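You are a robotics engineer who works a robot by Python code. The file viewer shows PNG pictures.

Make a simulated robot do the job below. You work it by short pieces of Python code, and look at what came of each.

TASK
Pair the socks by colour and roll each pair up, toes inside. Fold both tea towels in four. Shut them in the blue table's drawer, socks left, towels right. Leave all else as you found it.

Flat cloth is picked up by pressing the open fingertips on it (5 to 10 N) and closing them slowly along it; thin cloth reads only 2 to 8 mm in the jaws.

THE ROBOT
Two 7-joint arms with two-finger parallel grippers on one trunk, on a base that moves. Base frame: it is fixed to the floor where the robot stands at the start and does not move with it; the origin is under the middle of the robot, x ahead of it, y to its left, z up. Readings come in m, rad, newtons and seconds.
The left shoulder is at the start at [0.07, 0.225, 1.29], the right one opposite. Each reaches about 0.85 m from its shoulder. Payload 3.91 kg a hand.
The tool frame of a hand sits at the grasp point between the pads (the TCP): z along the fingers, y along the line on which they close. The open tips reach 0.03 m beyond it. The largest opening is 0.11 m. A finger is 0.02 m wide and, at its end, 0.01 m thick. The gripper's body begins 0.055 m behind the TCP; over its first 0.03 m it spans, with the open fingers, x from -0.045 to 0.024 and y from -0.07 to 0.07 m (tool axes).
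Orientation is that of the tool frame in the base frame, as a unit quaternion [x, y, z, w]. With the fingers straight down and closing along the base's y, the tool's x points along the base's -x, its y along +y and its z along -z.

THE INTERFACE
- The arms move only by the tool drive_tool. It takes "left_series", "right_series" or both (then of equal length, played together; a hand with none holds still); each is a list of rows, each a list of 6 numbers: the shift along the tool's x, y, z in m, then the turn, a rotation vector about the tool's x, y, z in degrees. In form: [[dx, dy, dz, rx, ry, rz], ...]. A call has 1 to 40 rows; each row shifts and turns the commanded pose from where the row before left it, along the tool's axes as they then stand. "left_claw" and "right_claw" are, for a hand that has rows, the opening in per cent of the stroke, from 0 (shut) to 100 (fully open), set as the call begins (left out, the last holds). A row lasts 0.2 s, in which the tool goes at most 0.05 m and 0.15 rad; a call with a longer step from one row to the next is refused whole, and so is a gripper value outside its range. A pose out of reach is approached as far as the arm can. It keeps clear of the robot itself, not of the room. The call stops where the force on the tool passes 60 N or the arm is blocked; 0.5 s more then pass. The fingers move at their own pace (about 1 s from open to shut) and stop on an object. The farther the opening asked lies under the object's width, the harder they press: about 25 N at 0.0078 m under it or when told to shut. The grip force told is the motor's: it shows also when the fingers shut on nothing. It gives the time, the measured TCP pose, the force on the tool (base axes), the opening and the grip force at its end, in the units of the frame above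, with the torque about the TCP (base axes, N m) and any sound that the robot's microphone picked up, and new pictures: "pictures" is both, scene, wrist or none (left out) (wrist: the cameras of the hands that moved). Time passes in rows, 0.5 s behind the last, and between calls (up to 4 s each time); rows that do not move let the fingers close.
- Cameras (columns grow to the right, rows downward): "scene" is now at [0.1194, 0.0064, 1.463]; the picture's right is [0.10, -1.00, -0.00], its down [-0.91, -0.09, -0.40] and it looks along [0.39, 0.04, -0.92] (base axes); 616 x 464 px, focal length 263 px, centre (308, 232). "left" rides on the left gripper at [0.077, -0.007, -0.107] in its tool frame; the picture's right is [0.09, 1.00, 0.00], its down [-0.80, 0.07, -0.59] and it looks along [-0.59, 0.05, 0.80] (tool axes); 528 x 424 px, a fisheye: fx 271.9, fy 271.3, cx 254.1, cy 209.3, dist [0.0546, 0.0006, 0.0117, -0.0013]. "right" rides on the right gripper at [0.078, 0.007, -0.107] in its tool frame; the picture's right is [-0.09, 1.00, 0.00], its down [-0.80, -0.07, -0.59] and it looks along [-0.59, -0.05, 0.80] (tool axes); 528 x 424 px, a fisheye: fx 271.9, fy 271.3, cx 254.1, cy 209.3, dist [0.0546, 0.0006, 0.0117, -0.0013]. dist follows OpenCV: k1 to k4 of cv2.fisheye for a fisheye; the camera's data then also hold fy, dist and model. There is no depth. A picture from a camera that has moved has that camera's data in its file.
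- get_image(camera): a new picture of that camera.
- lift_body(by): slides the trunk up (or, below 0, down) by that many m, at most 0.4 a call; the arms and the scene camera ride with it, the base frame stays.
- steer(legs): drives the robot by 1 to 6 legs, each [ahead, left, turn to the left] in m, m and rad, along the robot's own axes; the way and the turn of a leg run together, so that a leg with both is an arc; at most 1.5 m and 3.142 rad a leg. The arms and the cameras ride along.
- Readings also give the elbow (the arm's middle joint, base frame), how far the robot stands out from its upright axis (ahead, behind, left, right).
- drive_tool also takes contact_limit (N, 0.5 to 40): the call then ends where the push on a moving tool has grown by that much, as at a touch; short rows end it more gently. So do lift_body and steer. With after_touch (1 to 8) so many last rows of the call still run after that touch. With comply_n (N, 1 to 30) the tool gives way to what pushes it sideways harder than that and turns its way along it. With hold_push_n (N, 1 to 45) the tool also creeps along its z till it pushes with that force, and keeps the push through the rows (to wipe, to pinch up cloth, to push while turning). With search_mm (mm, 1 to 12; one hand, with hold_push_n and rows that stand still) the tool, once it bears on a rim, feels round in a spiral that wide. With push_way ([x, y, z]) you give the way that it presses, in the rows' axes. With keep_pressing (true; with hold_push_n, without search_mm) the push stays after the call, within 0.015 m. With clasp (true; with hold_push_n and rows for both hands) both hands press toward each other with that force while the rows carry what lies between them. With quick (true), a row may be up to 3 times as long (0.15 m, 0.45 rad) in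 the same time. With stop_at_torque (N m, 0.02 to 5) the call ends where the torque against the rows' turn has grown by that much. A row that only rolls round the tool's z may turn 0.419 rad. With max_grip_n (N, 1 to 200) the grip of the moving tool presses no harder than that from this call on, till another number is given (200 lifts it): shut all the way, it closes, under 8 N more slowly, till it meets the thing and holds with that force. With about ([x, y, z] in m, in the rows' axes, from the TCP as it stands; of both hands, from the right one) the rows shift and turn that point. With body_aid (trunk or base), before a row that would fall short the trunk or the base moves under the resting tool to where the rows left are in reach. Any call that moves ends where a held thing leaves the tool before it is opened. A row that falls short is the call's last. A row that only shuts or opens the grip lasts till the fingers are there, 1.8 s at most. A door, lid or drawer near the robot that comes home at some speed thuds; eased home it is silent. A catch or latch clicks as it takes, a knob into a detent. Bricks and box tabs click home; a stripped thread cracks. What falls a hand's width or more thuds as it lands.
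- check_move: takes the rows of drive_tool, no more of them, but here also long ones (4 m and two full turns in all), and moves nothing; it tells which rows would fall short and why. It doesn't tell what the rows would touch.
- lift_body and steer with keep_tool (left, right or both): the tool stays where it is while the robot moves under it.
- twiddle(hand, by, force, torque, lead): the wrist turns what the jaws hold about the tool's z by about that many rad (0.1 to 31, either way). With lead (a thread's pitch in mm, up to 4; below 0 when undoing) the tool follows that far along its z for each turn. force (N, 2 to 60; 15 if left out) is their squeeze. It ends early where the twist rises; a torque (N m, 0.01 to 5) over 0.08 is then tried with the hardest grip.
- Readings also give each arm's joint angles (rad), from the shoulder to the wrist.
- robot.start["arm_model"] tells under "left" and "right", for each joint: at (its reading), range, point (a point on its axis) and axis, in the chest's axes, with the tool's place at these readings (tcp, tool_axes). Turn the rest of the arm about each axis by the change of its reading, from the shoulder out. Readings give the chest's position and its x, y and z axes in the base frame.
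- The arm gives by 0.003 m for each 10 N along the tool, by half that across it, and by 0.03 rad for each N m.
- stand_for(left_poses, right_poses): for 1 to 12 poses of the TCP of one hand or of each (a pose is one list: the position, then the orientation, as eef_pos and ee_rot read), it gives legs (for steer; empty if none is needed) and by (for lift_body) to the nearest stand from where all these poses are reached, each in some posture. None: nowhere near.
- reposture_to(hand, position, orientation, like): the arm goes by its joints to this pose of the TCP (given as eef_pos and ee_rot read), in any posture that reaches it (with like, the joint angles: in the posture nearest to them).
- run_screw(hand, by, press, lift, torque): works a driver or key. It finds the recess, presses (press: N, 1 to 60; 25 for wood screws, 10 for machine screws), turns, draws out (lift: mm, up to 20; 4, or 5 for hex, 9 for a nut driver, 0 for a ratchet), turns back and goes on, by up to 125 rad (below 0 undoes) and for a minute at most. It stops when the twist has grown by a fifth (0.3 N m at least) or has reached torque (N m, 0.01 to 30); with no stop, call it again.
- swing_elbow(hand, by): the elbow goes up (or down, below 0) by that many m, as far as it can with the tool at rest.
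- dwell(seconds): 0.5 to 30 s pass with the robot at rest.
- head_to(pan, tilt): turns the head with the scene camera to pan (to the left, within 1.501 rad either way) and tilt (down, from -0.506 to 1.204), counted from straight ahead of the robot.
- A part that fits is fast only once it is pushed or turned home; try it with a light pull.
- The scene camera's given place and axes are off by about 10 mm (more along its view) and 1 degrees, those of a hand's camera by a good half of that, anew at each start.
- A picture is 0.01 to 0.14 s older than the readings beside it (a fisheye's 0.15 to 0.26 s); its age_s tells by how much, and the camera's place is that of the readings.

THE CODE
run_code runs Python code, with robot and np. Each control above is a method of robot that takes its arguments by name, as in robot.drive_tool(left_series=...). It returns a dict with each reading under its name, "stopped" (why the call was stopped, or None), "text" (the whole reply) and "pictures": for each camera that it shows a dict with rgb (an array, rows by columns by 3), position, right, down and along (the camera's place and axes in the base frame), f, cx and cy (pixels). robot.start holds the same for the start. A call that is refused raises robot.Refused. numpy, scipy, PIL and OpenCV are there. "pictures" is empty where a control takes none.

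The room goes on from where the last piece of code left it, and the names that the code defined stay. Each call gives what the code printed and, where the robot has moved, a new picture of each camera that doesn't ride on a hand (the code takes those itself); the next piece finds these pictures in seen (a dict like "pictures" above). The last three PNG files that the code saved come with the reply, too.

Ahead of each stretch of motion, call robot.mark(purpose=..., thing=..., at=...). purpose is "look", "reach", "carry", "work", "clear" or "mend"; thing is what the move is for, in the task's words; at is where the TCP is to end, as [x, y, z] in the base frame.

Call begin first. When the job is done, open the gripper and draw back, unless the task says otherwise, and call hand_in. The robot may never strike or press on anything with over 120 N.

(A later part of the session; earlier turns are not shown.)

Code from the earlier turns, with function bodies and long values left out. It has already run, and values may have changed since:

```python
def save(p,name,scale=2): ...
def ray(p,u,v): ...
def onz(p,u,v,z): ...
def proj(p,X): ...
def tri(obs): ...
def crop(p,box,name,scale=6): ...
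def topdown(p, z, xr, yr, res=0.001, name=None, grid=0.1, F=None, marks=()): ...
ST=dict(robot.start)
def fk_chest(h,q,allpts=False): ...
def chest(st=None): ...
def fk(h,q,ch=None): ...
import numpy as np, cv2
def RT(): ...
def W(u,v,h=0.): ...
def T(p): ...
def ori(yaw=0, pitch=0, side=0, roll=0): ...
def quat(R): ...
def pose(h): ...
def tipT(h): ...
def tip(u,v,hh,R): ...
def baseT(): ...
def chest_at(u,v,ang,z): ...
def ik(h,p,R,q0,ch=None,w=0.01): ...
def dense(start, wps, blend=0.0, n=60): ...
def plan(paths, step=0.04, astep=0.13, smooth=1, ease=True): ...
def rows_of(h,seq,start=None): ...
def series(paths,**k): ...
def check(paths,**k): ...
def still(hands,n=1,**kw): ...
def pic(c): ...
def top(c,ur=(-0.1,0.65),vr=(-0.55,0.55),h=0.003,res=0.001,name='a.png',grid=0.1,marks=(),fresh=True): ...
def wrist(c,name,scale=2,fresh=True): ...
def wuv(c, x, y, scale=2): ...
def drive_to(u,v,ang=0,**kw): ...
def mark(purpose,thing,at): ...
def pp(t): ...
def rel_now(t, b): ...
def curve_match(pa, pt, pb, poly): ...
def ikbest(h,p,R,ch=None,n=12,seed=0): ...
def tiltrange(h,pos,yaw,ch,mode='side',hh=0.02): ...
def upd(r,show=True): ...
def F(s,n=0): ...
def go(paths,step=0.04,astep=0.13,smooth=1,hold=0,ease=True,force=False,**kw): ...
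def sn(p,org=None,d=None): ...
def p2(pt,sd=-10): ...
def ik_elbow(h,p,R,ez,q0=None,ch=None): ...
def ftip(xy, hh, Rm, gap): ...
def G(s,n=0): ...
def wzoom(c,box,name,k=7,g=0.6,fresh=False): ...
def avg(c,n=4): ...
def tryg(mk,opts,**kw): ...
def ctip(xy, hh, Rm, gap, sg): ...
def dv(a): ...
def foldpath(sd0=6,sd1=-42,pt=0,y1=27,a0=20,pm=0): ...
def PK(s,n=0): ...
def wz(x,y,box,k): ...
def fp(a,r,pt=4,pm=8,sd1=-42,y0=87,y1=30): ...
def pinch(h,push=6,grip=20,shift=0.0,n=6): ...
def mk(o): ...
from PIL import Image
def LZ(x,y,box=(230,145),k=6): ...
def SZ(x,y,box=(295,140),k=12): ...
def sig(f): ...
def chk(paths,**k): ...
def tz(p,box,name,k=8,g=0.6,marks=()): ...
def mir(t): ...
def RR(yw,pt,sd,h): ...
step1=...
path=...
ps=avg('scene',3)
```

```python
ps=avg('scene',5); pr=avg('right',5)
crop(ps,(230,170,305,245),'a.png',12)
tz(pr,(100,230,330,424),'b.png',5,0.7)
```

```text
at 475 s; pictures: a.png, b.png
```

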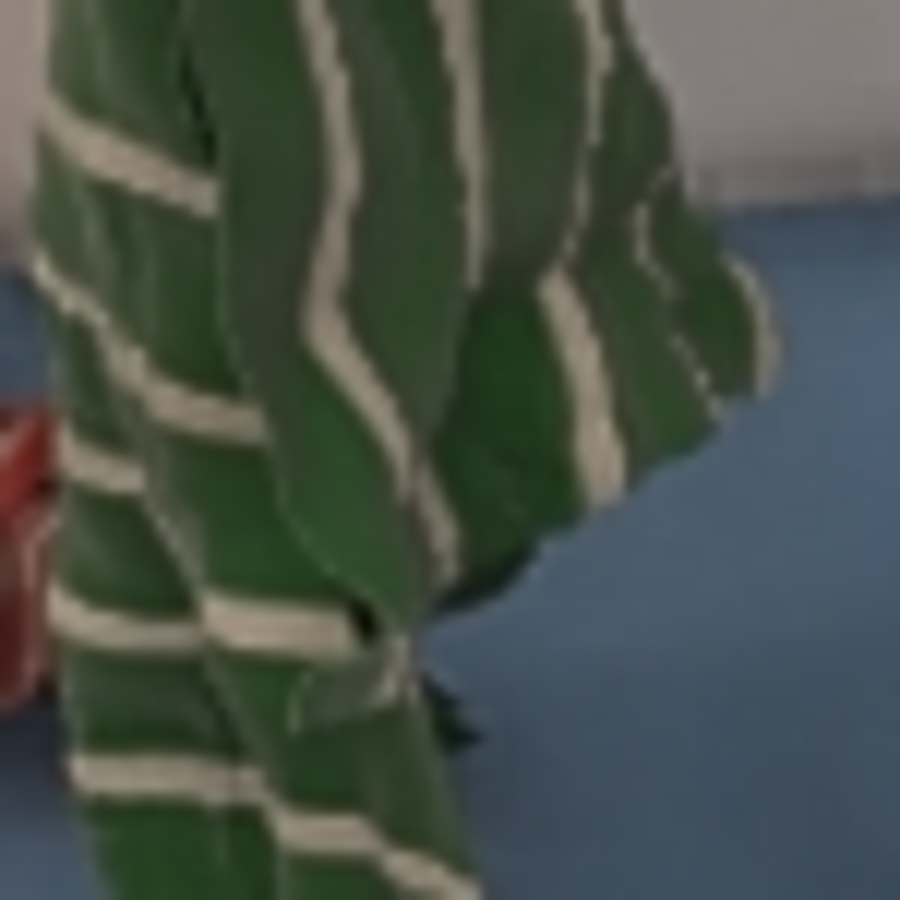

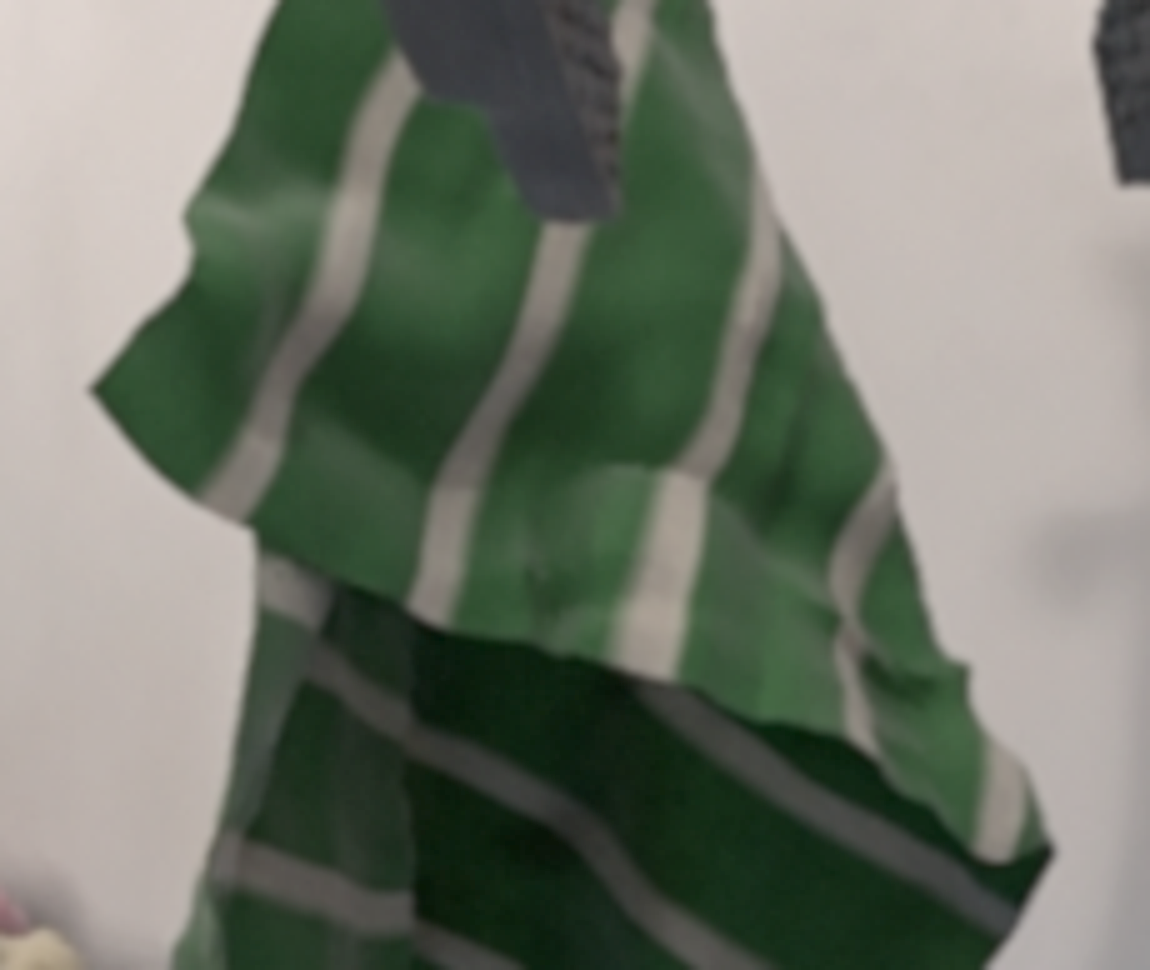

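```python
for nm,a,b in [('corner',(92,388),(297,730)),('s1',(228,512),(385,695)),('s2',(432,618),(445,585)),('s3',(645,672),(603,500)),('edge',(188,215),(330,580)),('edge2',(195,265),(385,630))]:
    X,res=tri([(pr,*LZ(*a,(100,230),5)),(ps,*SZ(*b,(230,170),12))]); print(nm,T(X),res)
```

```text
corner [0.1954 0.0686 0.2571] [array([ 0.1, -0. ]), array([-0., -0.])]
s1 [0.2183 0.0546 0.2367] [array([ 0.1, -0. ]), array([ 0. , -0.1])]
s2 [0.2604 0.0439 0.2194] [array([ 0.2, -0.1]), array([ 0. , -0.1])]
s3 [0.2883 0.011  0.2088] [array([-1.2,  0.7]), array([-0.3,  0.4])]
edge [0.2037 0.0566 0.2909] [array([ 1.1, -0.4]), array([ 0.3, -0.4])]
edge2 [0.201  0.0483 0.2787] [array([ 1.2, -0.5]), array([ 0.3, -0.5])]
at 475 s; pictures: none, as the robot has not moved
```

```python
def fwd(R,d): return np.array(T(W(0,0,0)+R[:,2]*d))-np.array(T(W(0,0,0)))
tgt=np.array([0.2145,0.054,0.248])
for yw in (-10,-5,0,8):
    R=ori(yw,58,0); pre=tgt-fwd(R,0.055)
    c=chk({'right':[tip(0.16,0.0,0.275,ori(12,72,0)),tip(*pre,R),tip(*tgt,R)]},step=0.03); print(yw,c)
    if 'every' in c: break
mark('reach','green tea towel',W(*tgt))
r=go({'right':[tip(0.16,0.0,0.275,ori(12,72,0)),tip(*pre,R)]},step=0.035,astep=0.12)
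pr2=avg('right',4); tz(pr2,(160,160,380,380),'b.png',5,0.6,marks=[(0.1954,0.0686,0.2571),(0.2183,0.0546,0.2367),(0.2604,0.0439,0.2194)])
```

```text
-10 right hand would fall short: row 8, 9 (row 8: the arm would meet the robot's body; short by 0.017 m and 0.122 rad; another posture of the arm reaches the last pose; with body_aid the robot looks for a place from which the rows are in reach)
-5 right hand would fall short: row 7, 8 (row 7: the arm would meet the robot's body; short by 0.009 m and 0.052 rad; another posture of the arm reaches the last pose; with body_aid the robot looks for a place from which the rows are in reach)
0 right hand would fall short: row 8 (row 8: the arm would meet the robot's body; short by 0.018 m and 0.052 rad; another posture of the arm reaches the last pose; with body_aid the robot looks for a place from which the rows are in reach)
8 every row is in reach
t=477.2 stop=None | l tip [0.3, 0.073, 0.52] F[1.0, 0.8, -0.4] gap 0.0018 g25 | r tip [0.168, 0.048, 0.278] F[1.1, 4.4, 2.4] gap 0.0546 g0
at 478 s; pictures: scene, b.png
```

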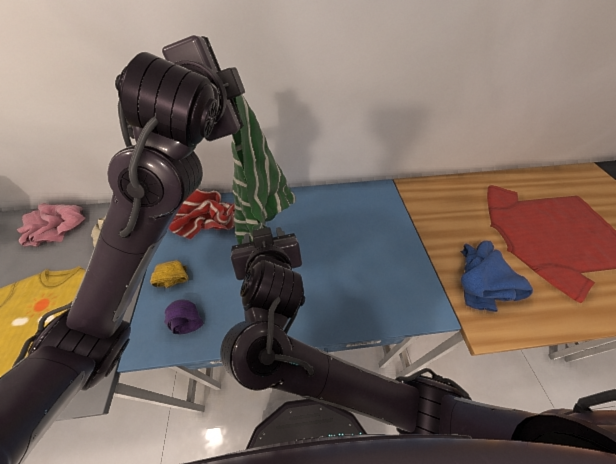

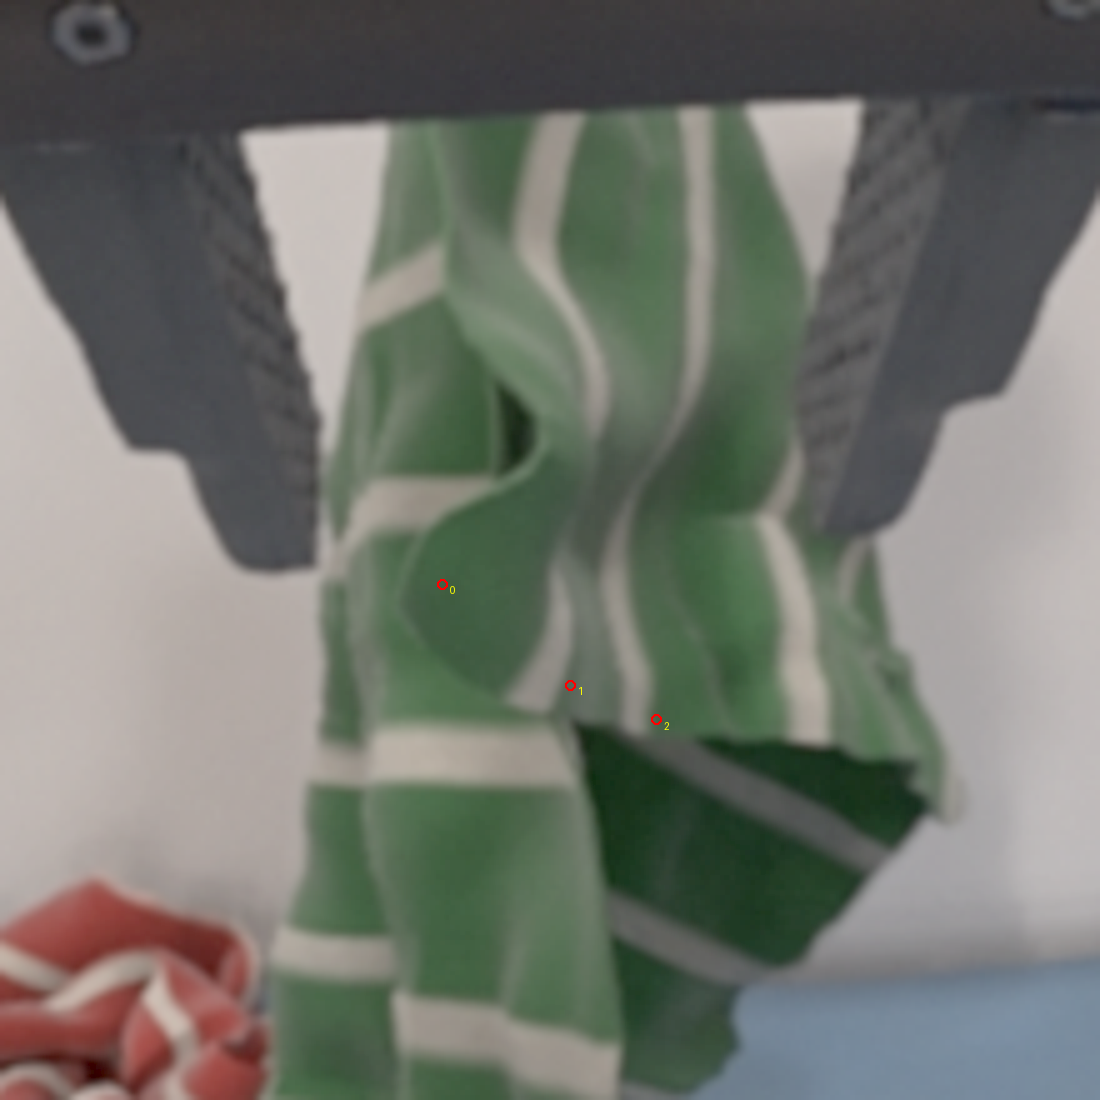

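```python
out={}
for nm,a,b in [('corner',(92,388),(402,610)),('s1',(228,512),(528,705)),('s2',(432,618),(635,730))]:
    X,res=tri([(pr,*LZ(*a,(100,230),5)),(pr2,*LZ(*b,(160,160),5))]); print(nm,T(X),res); out[nm]=X
R=ori(8,58,0)
# TCP so that the corner sits at tool (0.008, *, 0.006)
tcp=out['corner']-R@np.array([0.008,0.014,0.006]); print(T(tcp+R[:,2]*0.03))
print(chk({'right':[(tcp,R)]},step=0.02))
```

```text
corner [0.1975 0.0741 0.2558] [array([ 1.3, -2.4]), array([-1.1,  3.5])]
s1 [0.2218 0.0611 0.2354] [array([ 1.2, -2.2]), array([-0.9,  2.9])]
s2 [0.2635 0.0477 0.2184] [array([ 0.6, -1.3]), array([-0.4,  1.6])]
[0.2238 0.0637 0.2499]
every row is in reach
at 478 s; pictures: scene
```

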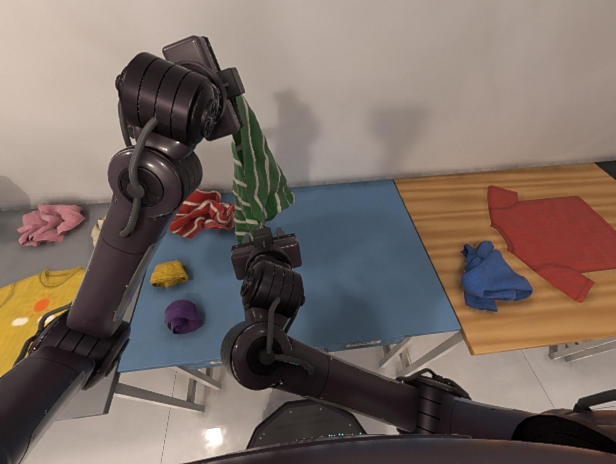

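```python
r=go({'right':[(tcp,R)]},step=0.02,astep=0.1,right_claw=55)
pr3=avg('right',4); tz(pr3,(160,160,380,380),'b.png',5,0.6,marks=[tuple(T(out['corner'])),tuple(T(out['s1']))])
```

```text
t=479.3 stop=None | l tip [0.3, 0.073, 0.52] F[1.3, 1.2, -0.2] gap 0.0018 g25 | r tip [0.224, 0.063, 0.25] F[0.5, 1.8, 1.7] gap 0.0606 g0
at 479 s; pictures: scene, b.png
```

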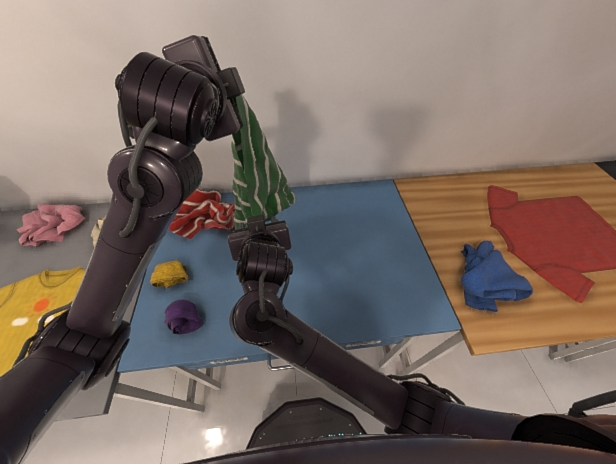

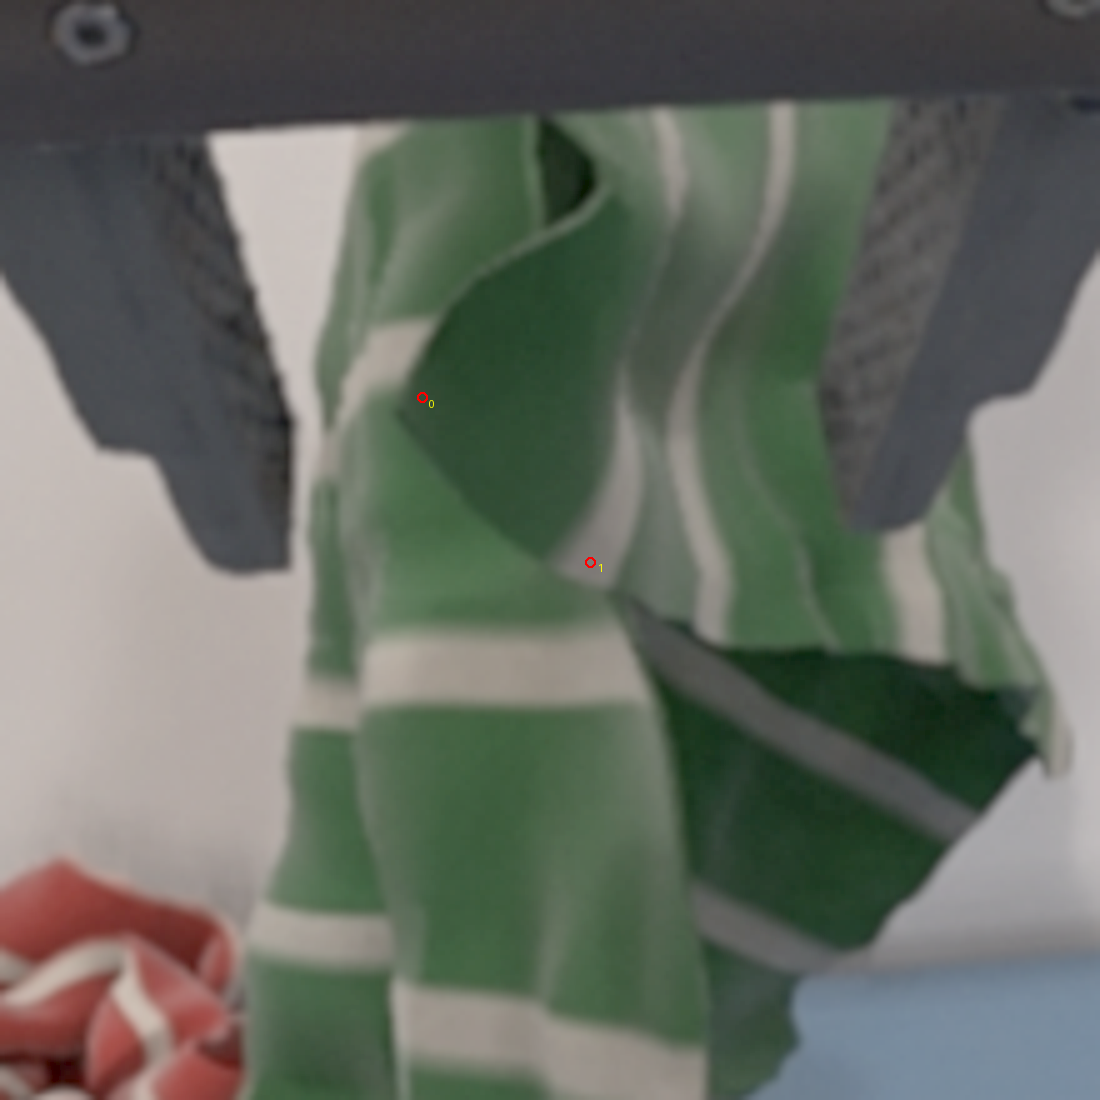

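```python
r=robot.drive_tool(right_series=[[0,-0.002,0.001,0,0,0]]*2+[[0]*6]*6,right_claw=0,max_grip_n=22); upd(r)
pr4=pic('right'); tz(pr4,(160,160,380,380),'b.png',4,0.6)
```

```text
t=481.7 stop=None | l tip [0.3, 0.073, 0.52] F[1.3, 1.2, -0.1] gap 0.0018 g24 | r tip [0.226, 0.059, 0.249] F[0.1, 2.1, 3.0] gap 0.0026 g25
    {'left_mean force': [0.88, 1.55, -0.25], 'right_mean force': [-0.62, 3.19, 3.04]}
at 482 s; pictures: scene, b.png
```

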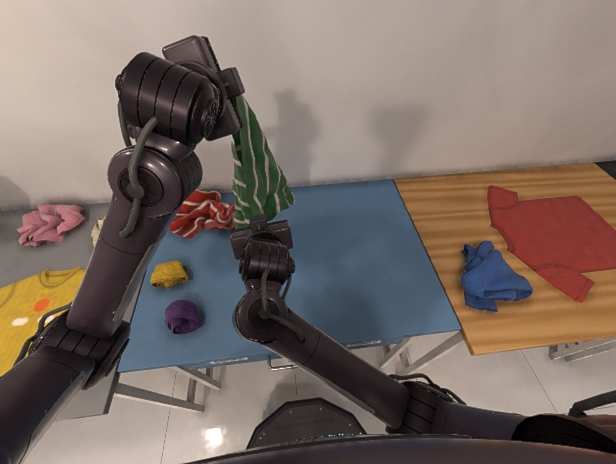

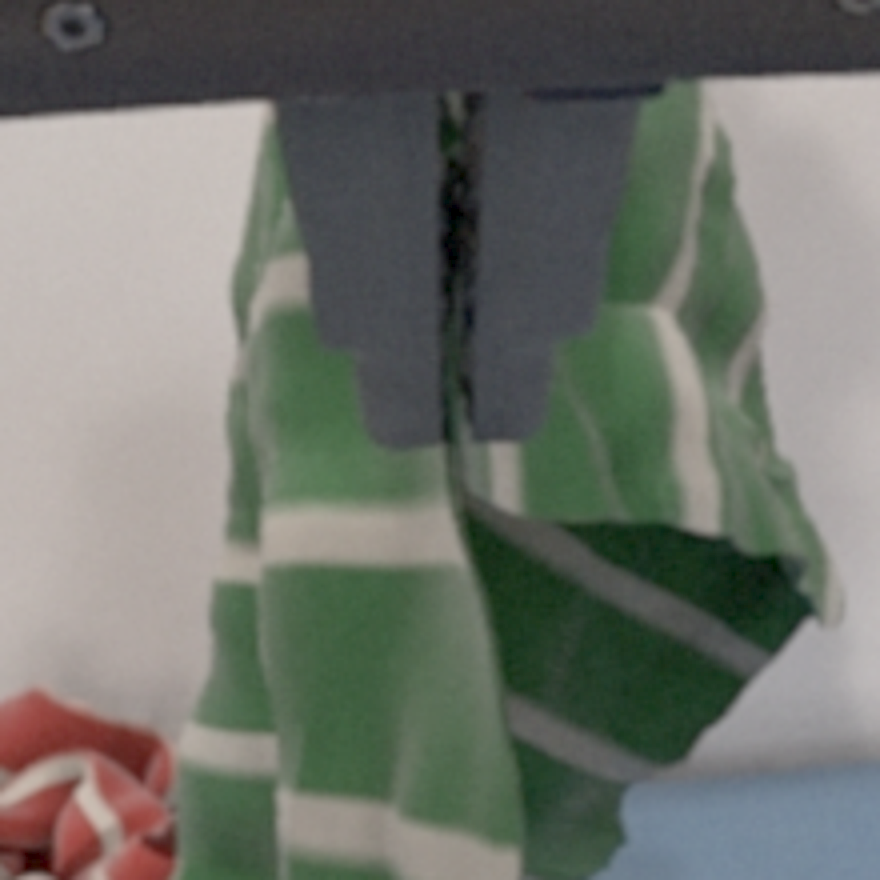

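```python
hw=0.14
spread={'left':[tip(0.27,0.11,0.54,ori(-90,12,68)),tip(0.21,0.15,0.55,ori(-90,10,62)),tip(0.18,hw,0.56,ori(-90,10,60))],
        'right':[tip(0.22,-0.03,0.30,ori(30,50,-20)),tip(0.20,-0.08,0.42,ori(70,22,-50)),tip(0.18,-hw,0.56,ori(90,10,-60))]}
print(chk(spread))
for a,b in zip(spread['left'],spread['right']): print(np.linalg.norm(a[0]+a[1][:,2]*0.02-b[0]-b[1][:,2]*0.02))
bu=-0.53; du=-0.3176-bu
def PP(h,hw=0.16):
    sg=1 if h=='left' else -1
    return [tip(-0.03+du,sg*hw,0.50,RR(-90,10,60,h)),tip(0.33+du,sg*hw,0.27,RR(-90,10,68,h)),tip(0.17+du,sg*hw,0.12,RR(-90,5,60,h)),tip(0.04+du,sg*hw,0.02,RR(-90,0,55,h))]
print(chk({h:spread[h]+PP(h) for h in spread},step=0.05,astep=0.15))
```

```text
right hand would fall short: row 7, 8, 9, 10, 11, 12, 13, 14 (row 7: the arm would meet the robot's body; short by 0.011 m and 0.052 rad; another posture of the arm reaches the last pose; with body_aid the robot looks for a place from which the rows are in reach)
0.28077154873729154
0.2641016206604499
0.2817364817766693
left hand would fall short: row 29 (row 29: the arm would meet the other arm; short by 0.015 m and 0.017 rad; another posture of the arm reaches the last pose; with body_aid the robot looks for a place from which the rows are in reach)
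right hand would fall short: row 6, 7, 8, 9, 10, 21, 28, 29 (row 6: the arm would meet the robot's body; short by 0.017 m and 0.105 rad; another posture of the arm reaches the last pose; with body_aid the robot looks for a place from which the rows are in reach)
at 482 s; pictures: scene
```

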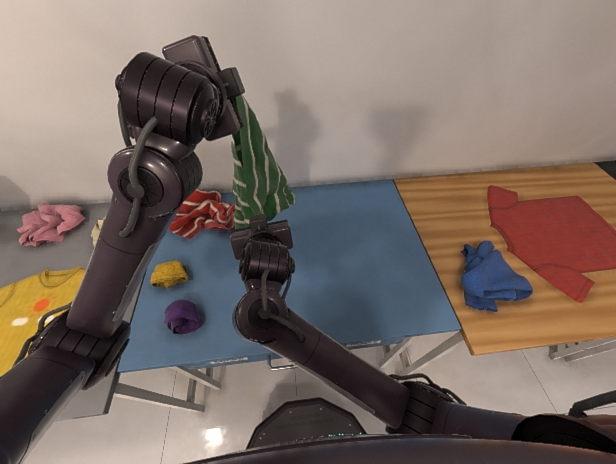

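```python
print(ST['left_joint angles'],T(ST['left_elbow'])); print(ST['right_joint angles'],T(ST['right_elbow']))
def short(t): 
    import re
    return re.sub(r'; another posture.*?reach\)',')',t).replace('\n',' | ')
for U,pt,sd in [(0.18,10,60),(0.18,25,60),(0.22,10,70),(0.22,20,70),(0.22,20,80),(0.26,15,70),(0.18,0,75),(0.18,15,80)]:
    sp={'left':[tip(0.29,0.10,0.54,ori(-90,12,68)),tip(U+0.03,0.14,0.55,ori(-90,pt,sd)),tip(U,hw,0.56,ori(-90,pt,sd))],
        'right':[tip(0.24,-0.04,0.31,ori(30,55,-20)),tip(U+0.03,-0.09,0.42,ori(80,pt+10,-sd)),tip(U,-hw,0.56,ori(90,pt,-sd))]}
    print(U,pt,sd,short(chk(sp)))
```

```text
[0.714, 0.262, -0.595, 2.103, 0.204, -1.475, -0.894] [-0.0425  0.294   0.328 ]
[0.175, -0.098, -0.948, 1.817, 1.098, -0.874, -0.396] [-0.1816 -0.1775  0.248 ]
0.18 10 60 left hand would fall short: row 15 (row 15: joint 6 at its end (1 is at the shoulder); short by 0.003 m and 0.0 rad) | right hand would fall short: row 15 (row 15: joint 6 at its end (1 is at the shoulder); short by 0.006 m and 0.0 rad)
0.18 25 60 every row is in reach
0.22 10 70 every row is in reach
0.22 20 70 every row is in reach
0.22 20 80 every row is in reach
0.26 15 70 every row is in reach
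0.18 0 75 right hand would fall short: row 13, 14, 15, 16, 17 (row 13: the arm would meet the robot's body; short by 0.017 m and 0.052 rad)
0.18 15 80 right hand would fall short: row 14, 15 (row 14: joint 4, 5 at its end (1 is at the shoulder); short by 0.013 m and 0.017 rad; the last pose is in reach with the trunk moved by -0.05 m; with body_aid the robot looks for a place from which the rows are in reach)
at 482 s; pictures: scene
```

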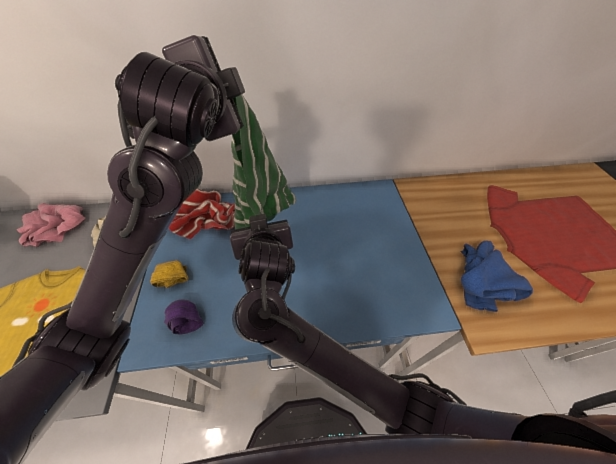

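```python
def seq(U,a,pt,sd,bu,hw=0.155):
    du=-0.3176-bu
    sp={'left':[tip(0.29,0.10,0.54,ori(-90,12,68)),tip(U+0.03,0.14,0.55,ori(-90-a/2,pt,sd)),tip(U,0.14,0.56,ori(-90-a,pt,sd))],
        'right':[tip(0.24,-0.04,0.31,ori(30,55,-20)),tip(U+0.03,-0.09,0.42,ori(80+a/2,pt+10,-sd)),tip(U,-0.14,0.56,ori(90+a,pt,-sd))]}
    def PP(h):
        sg=1 if h=='left' else -1
        return [tip(U,sg*hw,0.50,RR(-90-a,pt,sd,h)),tip(0.32+du,sg*hw,0.27,RR(-90-a,pt,70,h)),tip(0.17+du,sg*hw,0.12,RR(-90-a,pt/2,60,h)),tip(0.04+du,sg*hw,0.02,RR(-90-a,0,55,h))]
    return sp,{h:sp[h]+PP(h) for h in sp}
for U,a,pt,sd,bu in [(0.20,15,10,70,-0.53),(0.20,20,10,70,-0.53),(0.20,20,0,70,-0.53),(0.20,15,20,70,-0.53),(0.20,25,10,70,-0.53)]:
    sp,al=seq(U,a,pt,sd,bu)
    print(U,a,pt,sd,bu,short(chk(al,step=0.05,astep=0.15)))
```

```text
0.2 15 10 70 -0.53 left hand would fall short: row 15, 16, 17, 18, 19, 20, 21, 22, 25, 26, 27, 28, 29, 30 (row 15: the arm would meet the robot's body; short by 0.023 m and 0.0 rad) | right hand would fall short: row 15, 16, 17, 18, 19, 20, 21, 22, 23, 24, 25, 26, 27, 28, 29, 30 (row 15: the arm would meet the robot's body; short by 0.035 m and 0.0 rad)
0.2 20 10 70 -0.53 left hand would fall short: row 15, 16, 17, 18, 19, 20, 21, 22, 23, 24, 25, 26, 27, 28, 29, 30 (row 15: the arm would meet the robot's body; short by 0.01 m and 0.0 rad)
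0.2 20 0 70 -0.53 left hand would fall short: row 16, 17, 18, 19, 20, 21, 22, 23, 26, 27, 28, 29, 30, 31 (row 16: the arm would meet the robot's body; short by 0.022 m and 0.0 rad) | right hand would fall short: row 16, 17, 18, 19, 20, 21, 22, 23, 26, 27, 28, 29, 30, 31 (row 16: the arm would meet the robot's body; short by 0.022 m and 0.0 rad)
0.2 15 20 70 -0.53 left hand would fall short: row 14, 15, 16, 17, 18, 19, 20, 21, 22, 24, 25, 26, 27, 28, 29 (row 14: the arm would meet the robot's body; short by 0.023 m and 0.0 rad)
0.2 25 10 70 -0.53 left hand would fall short: row 15, 16, 17, 18, 19, 20, 21, 22, 25, 26, 27, 28, 29, 30 (row 15: the arm would meet the robot's body; short by 0.023 m and 0.0 rad)
at 482 s; pictures: scene
```

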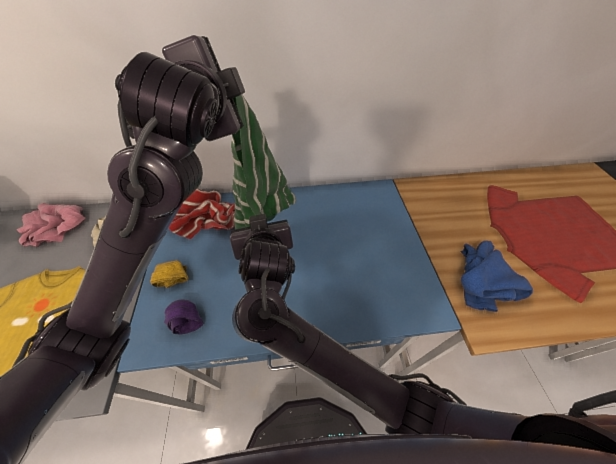

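```python
sp,al=seq(0.20,20,10,70,-0.53)
print(short(chk(sp)))
mark('work','green tea towel',W(0.20,-0.14,0.56))
r=go(sp,step=0.035,astep=0.12)
print(ST['left_joint angles'],T(ST['left_elbow'])); print(ST['right_joint angles'],T(ST['right_elbow']))
ps=avg('scene',3)
Image.fromarray(ps['rgb'].astype(np.uint8)).resize((1232,928),Image.LANCZOS).save('a.png')
wrist('left','b.png'); wrist('right','c.png')
```

```text
every row is in reach
t=489.3 stop=None | l tip [0.2, 0.135, 0.561] F[-1.5, -4.9, 0.3] gap 0.0021 g24 | r tip [0.199, -0.139, 0.561] F[1.5, 8.6, 2.4] gap 0.0026 g25
   !! left off by 0.0048 0.008
[0.574, -0.124, -0.19, 2.423, 0.737, -1.85, -2.164] [-0.0681  0.186   0.3   ]
[1.211, 1.115, -0.501, 2.4, -1.272, -0.407, 0.827] [-0.1065 -0.4884  0.506 ]
at 491 s; pictures: scene, a.png, b.png, c.png
```

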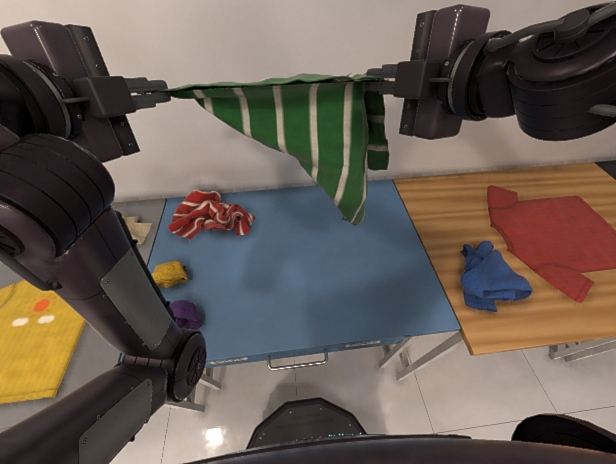

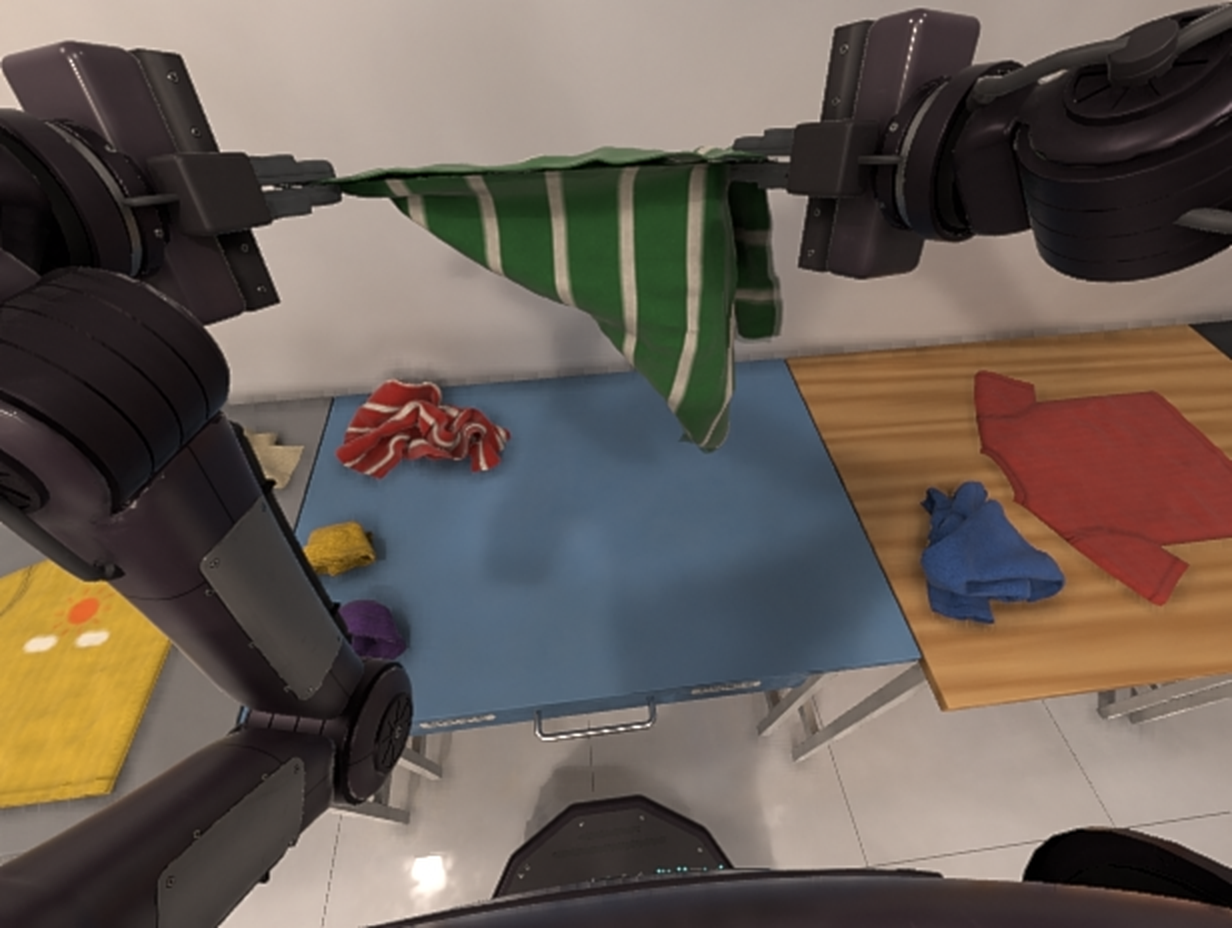

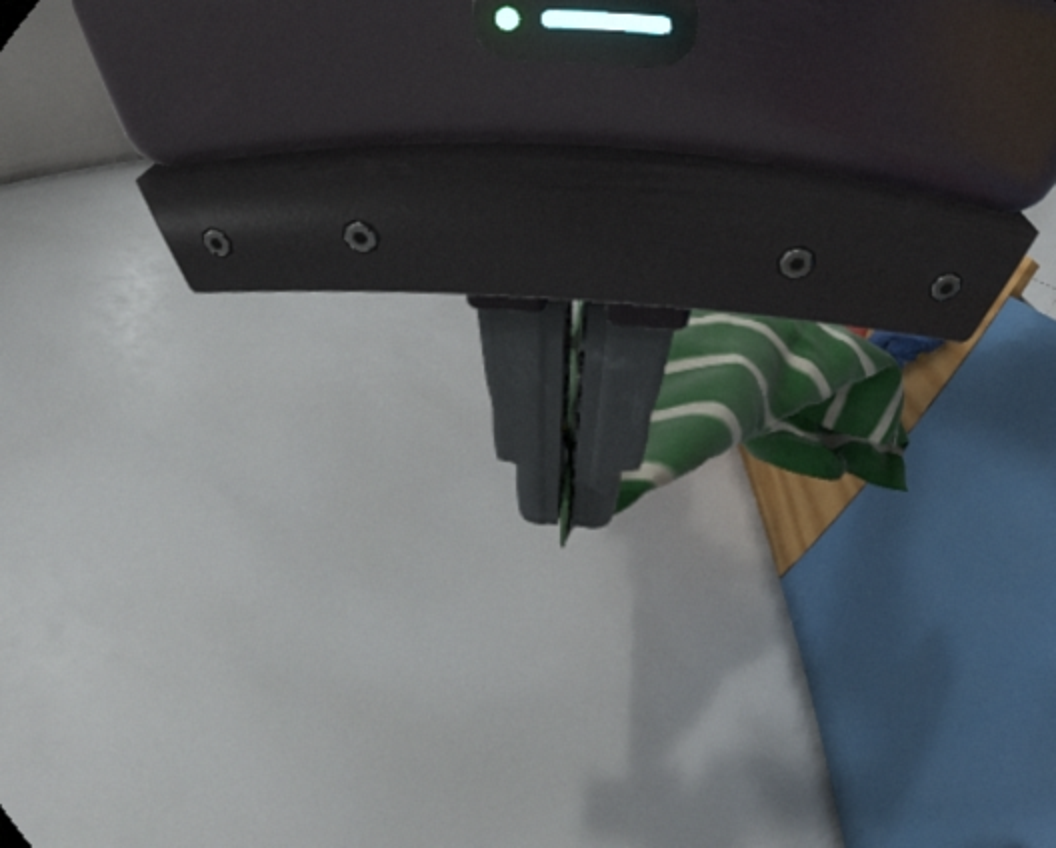

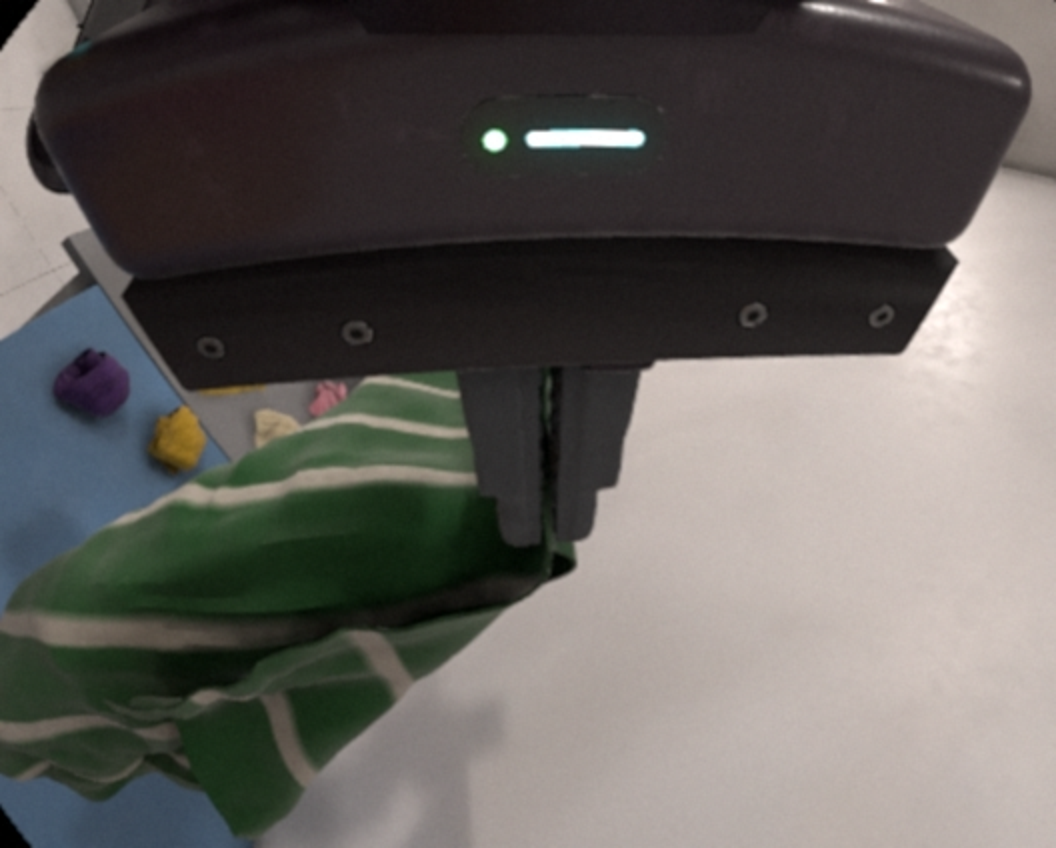

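```python
ps=avg('scene',6)
crop(ps,(160,60,410,130),'a.png',5)
crop(ps,(320,55,410,180),'c.png',8)
pr=avg('right',5); tz(pr,(170,170,370,370),'b.png',5,0.5)
```

```text
at 491 s; pictures: a.png, c.png, b.png
```

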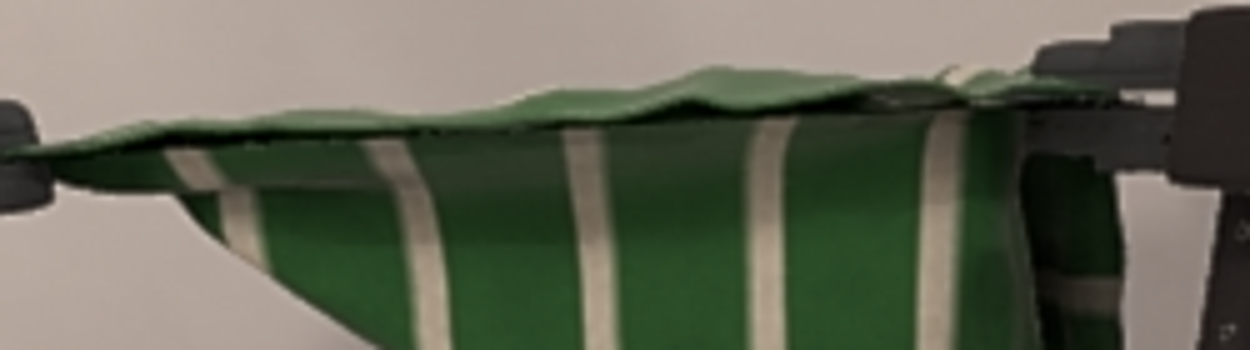

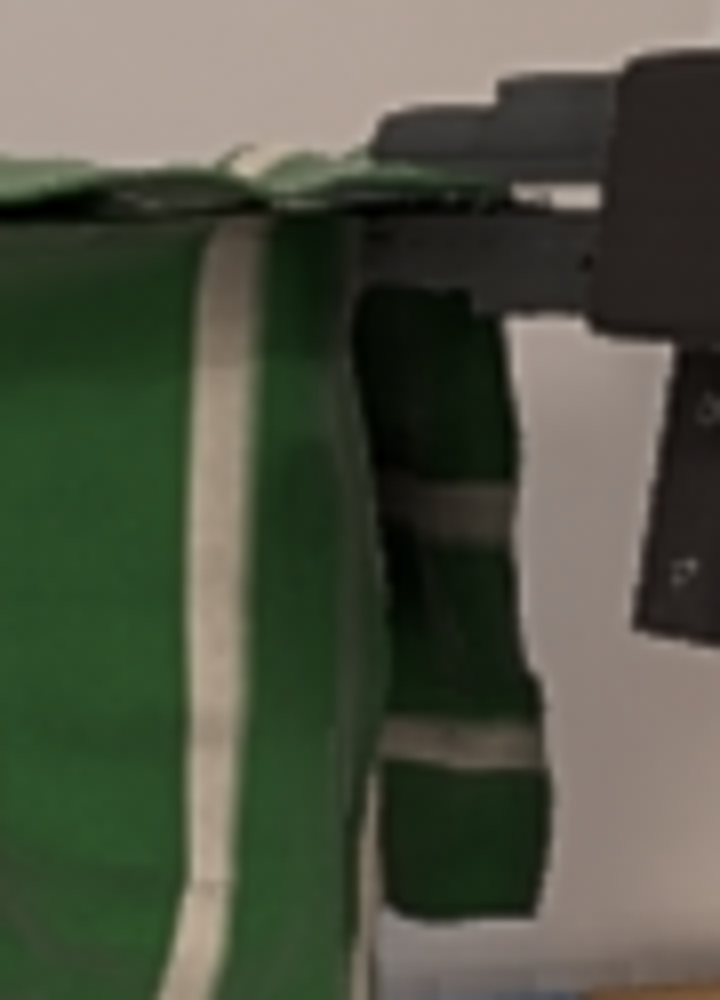

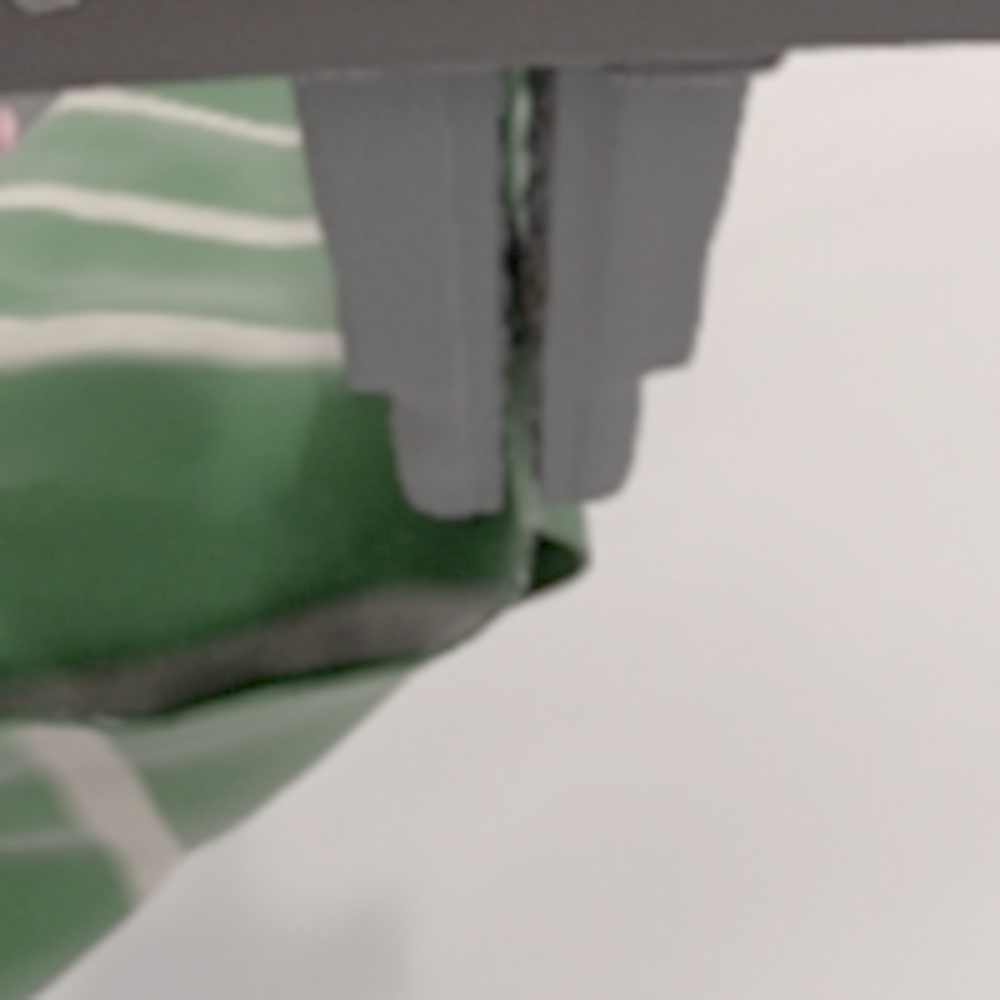

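```python
mark('mend','green tea towel',W(0.21,-0.03,0.28))
L=[tip(0.25,0.08,0.55,ori(-100,12,70)),tip(0.30,0.02,0.54,ori(-95,15,70))]
Rr=[tip(0.21,-0.10,0.42,ori(75,25,-55)),tip(0.205,-0.03,0.30,ori(5,58,0))]
print(short(chk({'left':L,'right':Rr})))
for a,b in zip(L,Rr): print(np.linalg.norm(a[0]+a[1][:,2]*0.03-b[0]-b[1][:,2]*0.03))
```

```text
right hand would fall short: row 13 (row 13: joint 5, 7 at its end (1 is at the shoulder); short by 0.016 m and 0.122 rad)
0.22561028345356968
0.2629163365026982
at 491 s; pictures: scene
```

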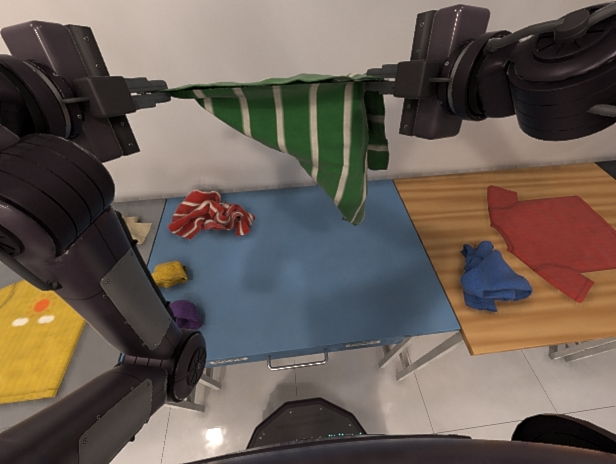

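```python
for yl,yr in [(-75,15),(-70,20),(-65,25)]:
    L=[tip(0.25,0.10,0.55,ori(-92,12,70)),tip(0.30,0.05,0.54,ori(yl,15,70))]
    Rr=[tip(0.21,-0.09,0.42,ori(75,25,-55)),tip(0.21,-0.015,0.295,ori(yr,58,0))]
    print(yl,yr,short(chk({'left':L,'right':Rr})),[np.linalg.norm(a[0]+a[1][:,2]*0.03-b[0]-b[1][:,2]*0.03) for a,b in zip(L,Rr)])
```

```text
-75 15 every row is in reach [np.float64(0.23366642891095854), np.float64(0.26897955312625543)]
-70 20 left hand would fall short: row 12, 13, 14 (row 12: the arm would meet the robot's body; short by 0.008 m and 0.035 rad; the last pose is in reach with the trunk moved by -0.15 m; with body_aid the robot looks for a place from which the rows are in reach) [np.float64(0.23366642891095854), np.float64(0.26897955312625543)]
-65 25 left hand would fall short: row 10, 11, 12, 13 (row 10: the arm would meet the robot's body; short by 0.008 m and 0.035 rad; the last pose is in reach with the trunk moved by 0.15 m; with body_aid the robot looks for a place from which the rows are in reach) [np.float64(0.23366642891095854), np.float64(0.26897955312625543)]
at 491 s; pictures: scene
```

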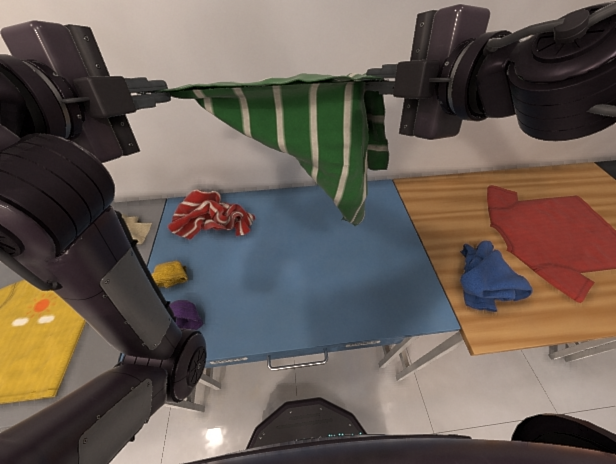

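```python
L=[tip(0.25,0.10,0.55,ori(-92,12,70)),tip(0.30,0.05,0.54,ori(-75,15,70))]
Rr=[tip(0.21,-0.09,0.42,ori(75,25,-55)),tip(0.205,-0.02,0.298,ori(15,58,0))]
r=go({'left':L,'right':Rr},step=0.04,astep=0.14)
r=robot.drive_tool(right_series=[[0]*6]*5,right_claw=28); upd(r)
pr=avg('right',3); tz(pr,(140,150,400,410),'b.png',4,0.6)
ps=avg('scene',3); crop(ps,(200,60,360,290),'a.png',4)
```

```text
t=495.7 stop=None | l tip [0.3, 0.055, 0.539] F[2.3, 0.8, 0.2] gap 0.0018 g25 | r tip [0.206, -0.021, 0.297] F[0.4, 2.3, 3.1] gap 0.0026 g25
   !! left off by 0.0047 0.009
t=497.6 stop=None | l tip [0.3, 0.055, 0.539] F[2.3, 0.9, 0.2] gap 0.0018 g24 | r tip [0.205, -0.021, 0.297] F[1.2, 2.9, 3.4] gap 0.0307 g0
    {'left_mean force': [1.79, 1.63, 0.27], 'right_mean force': [0.01, 3.08, 3.37]}
at 501 s; pictures: scene, b.png, a.png
```

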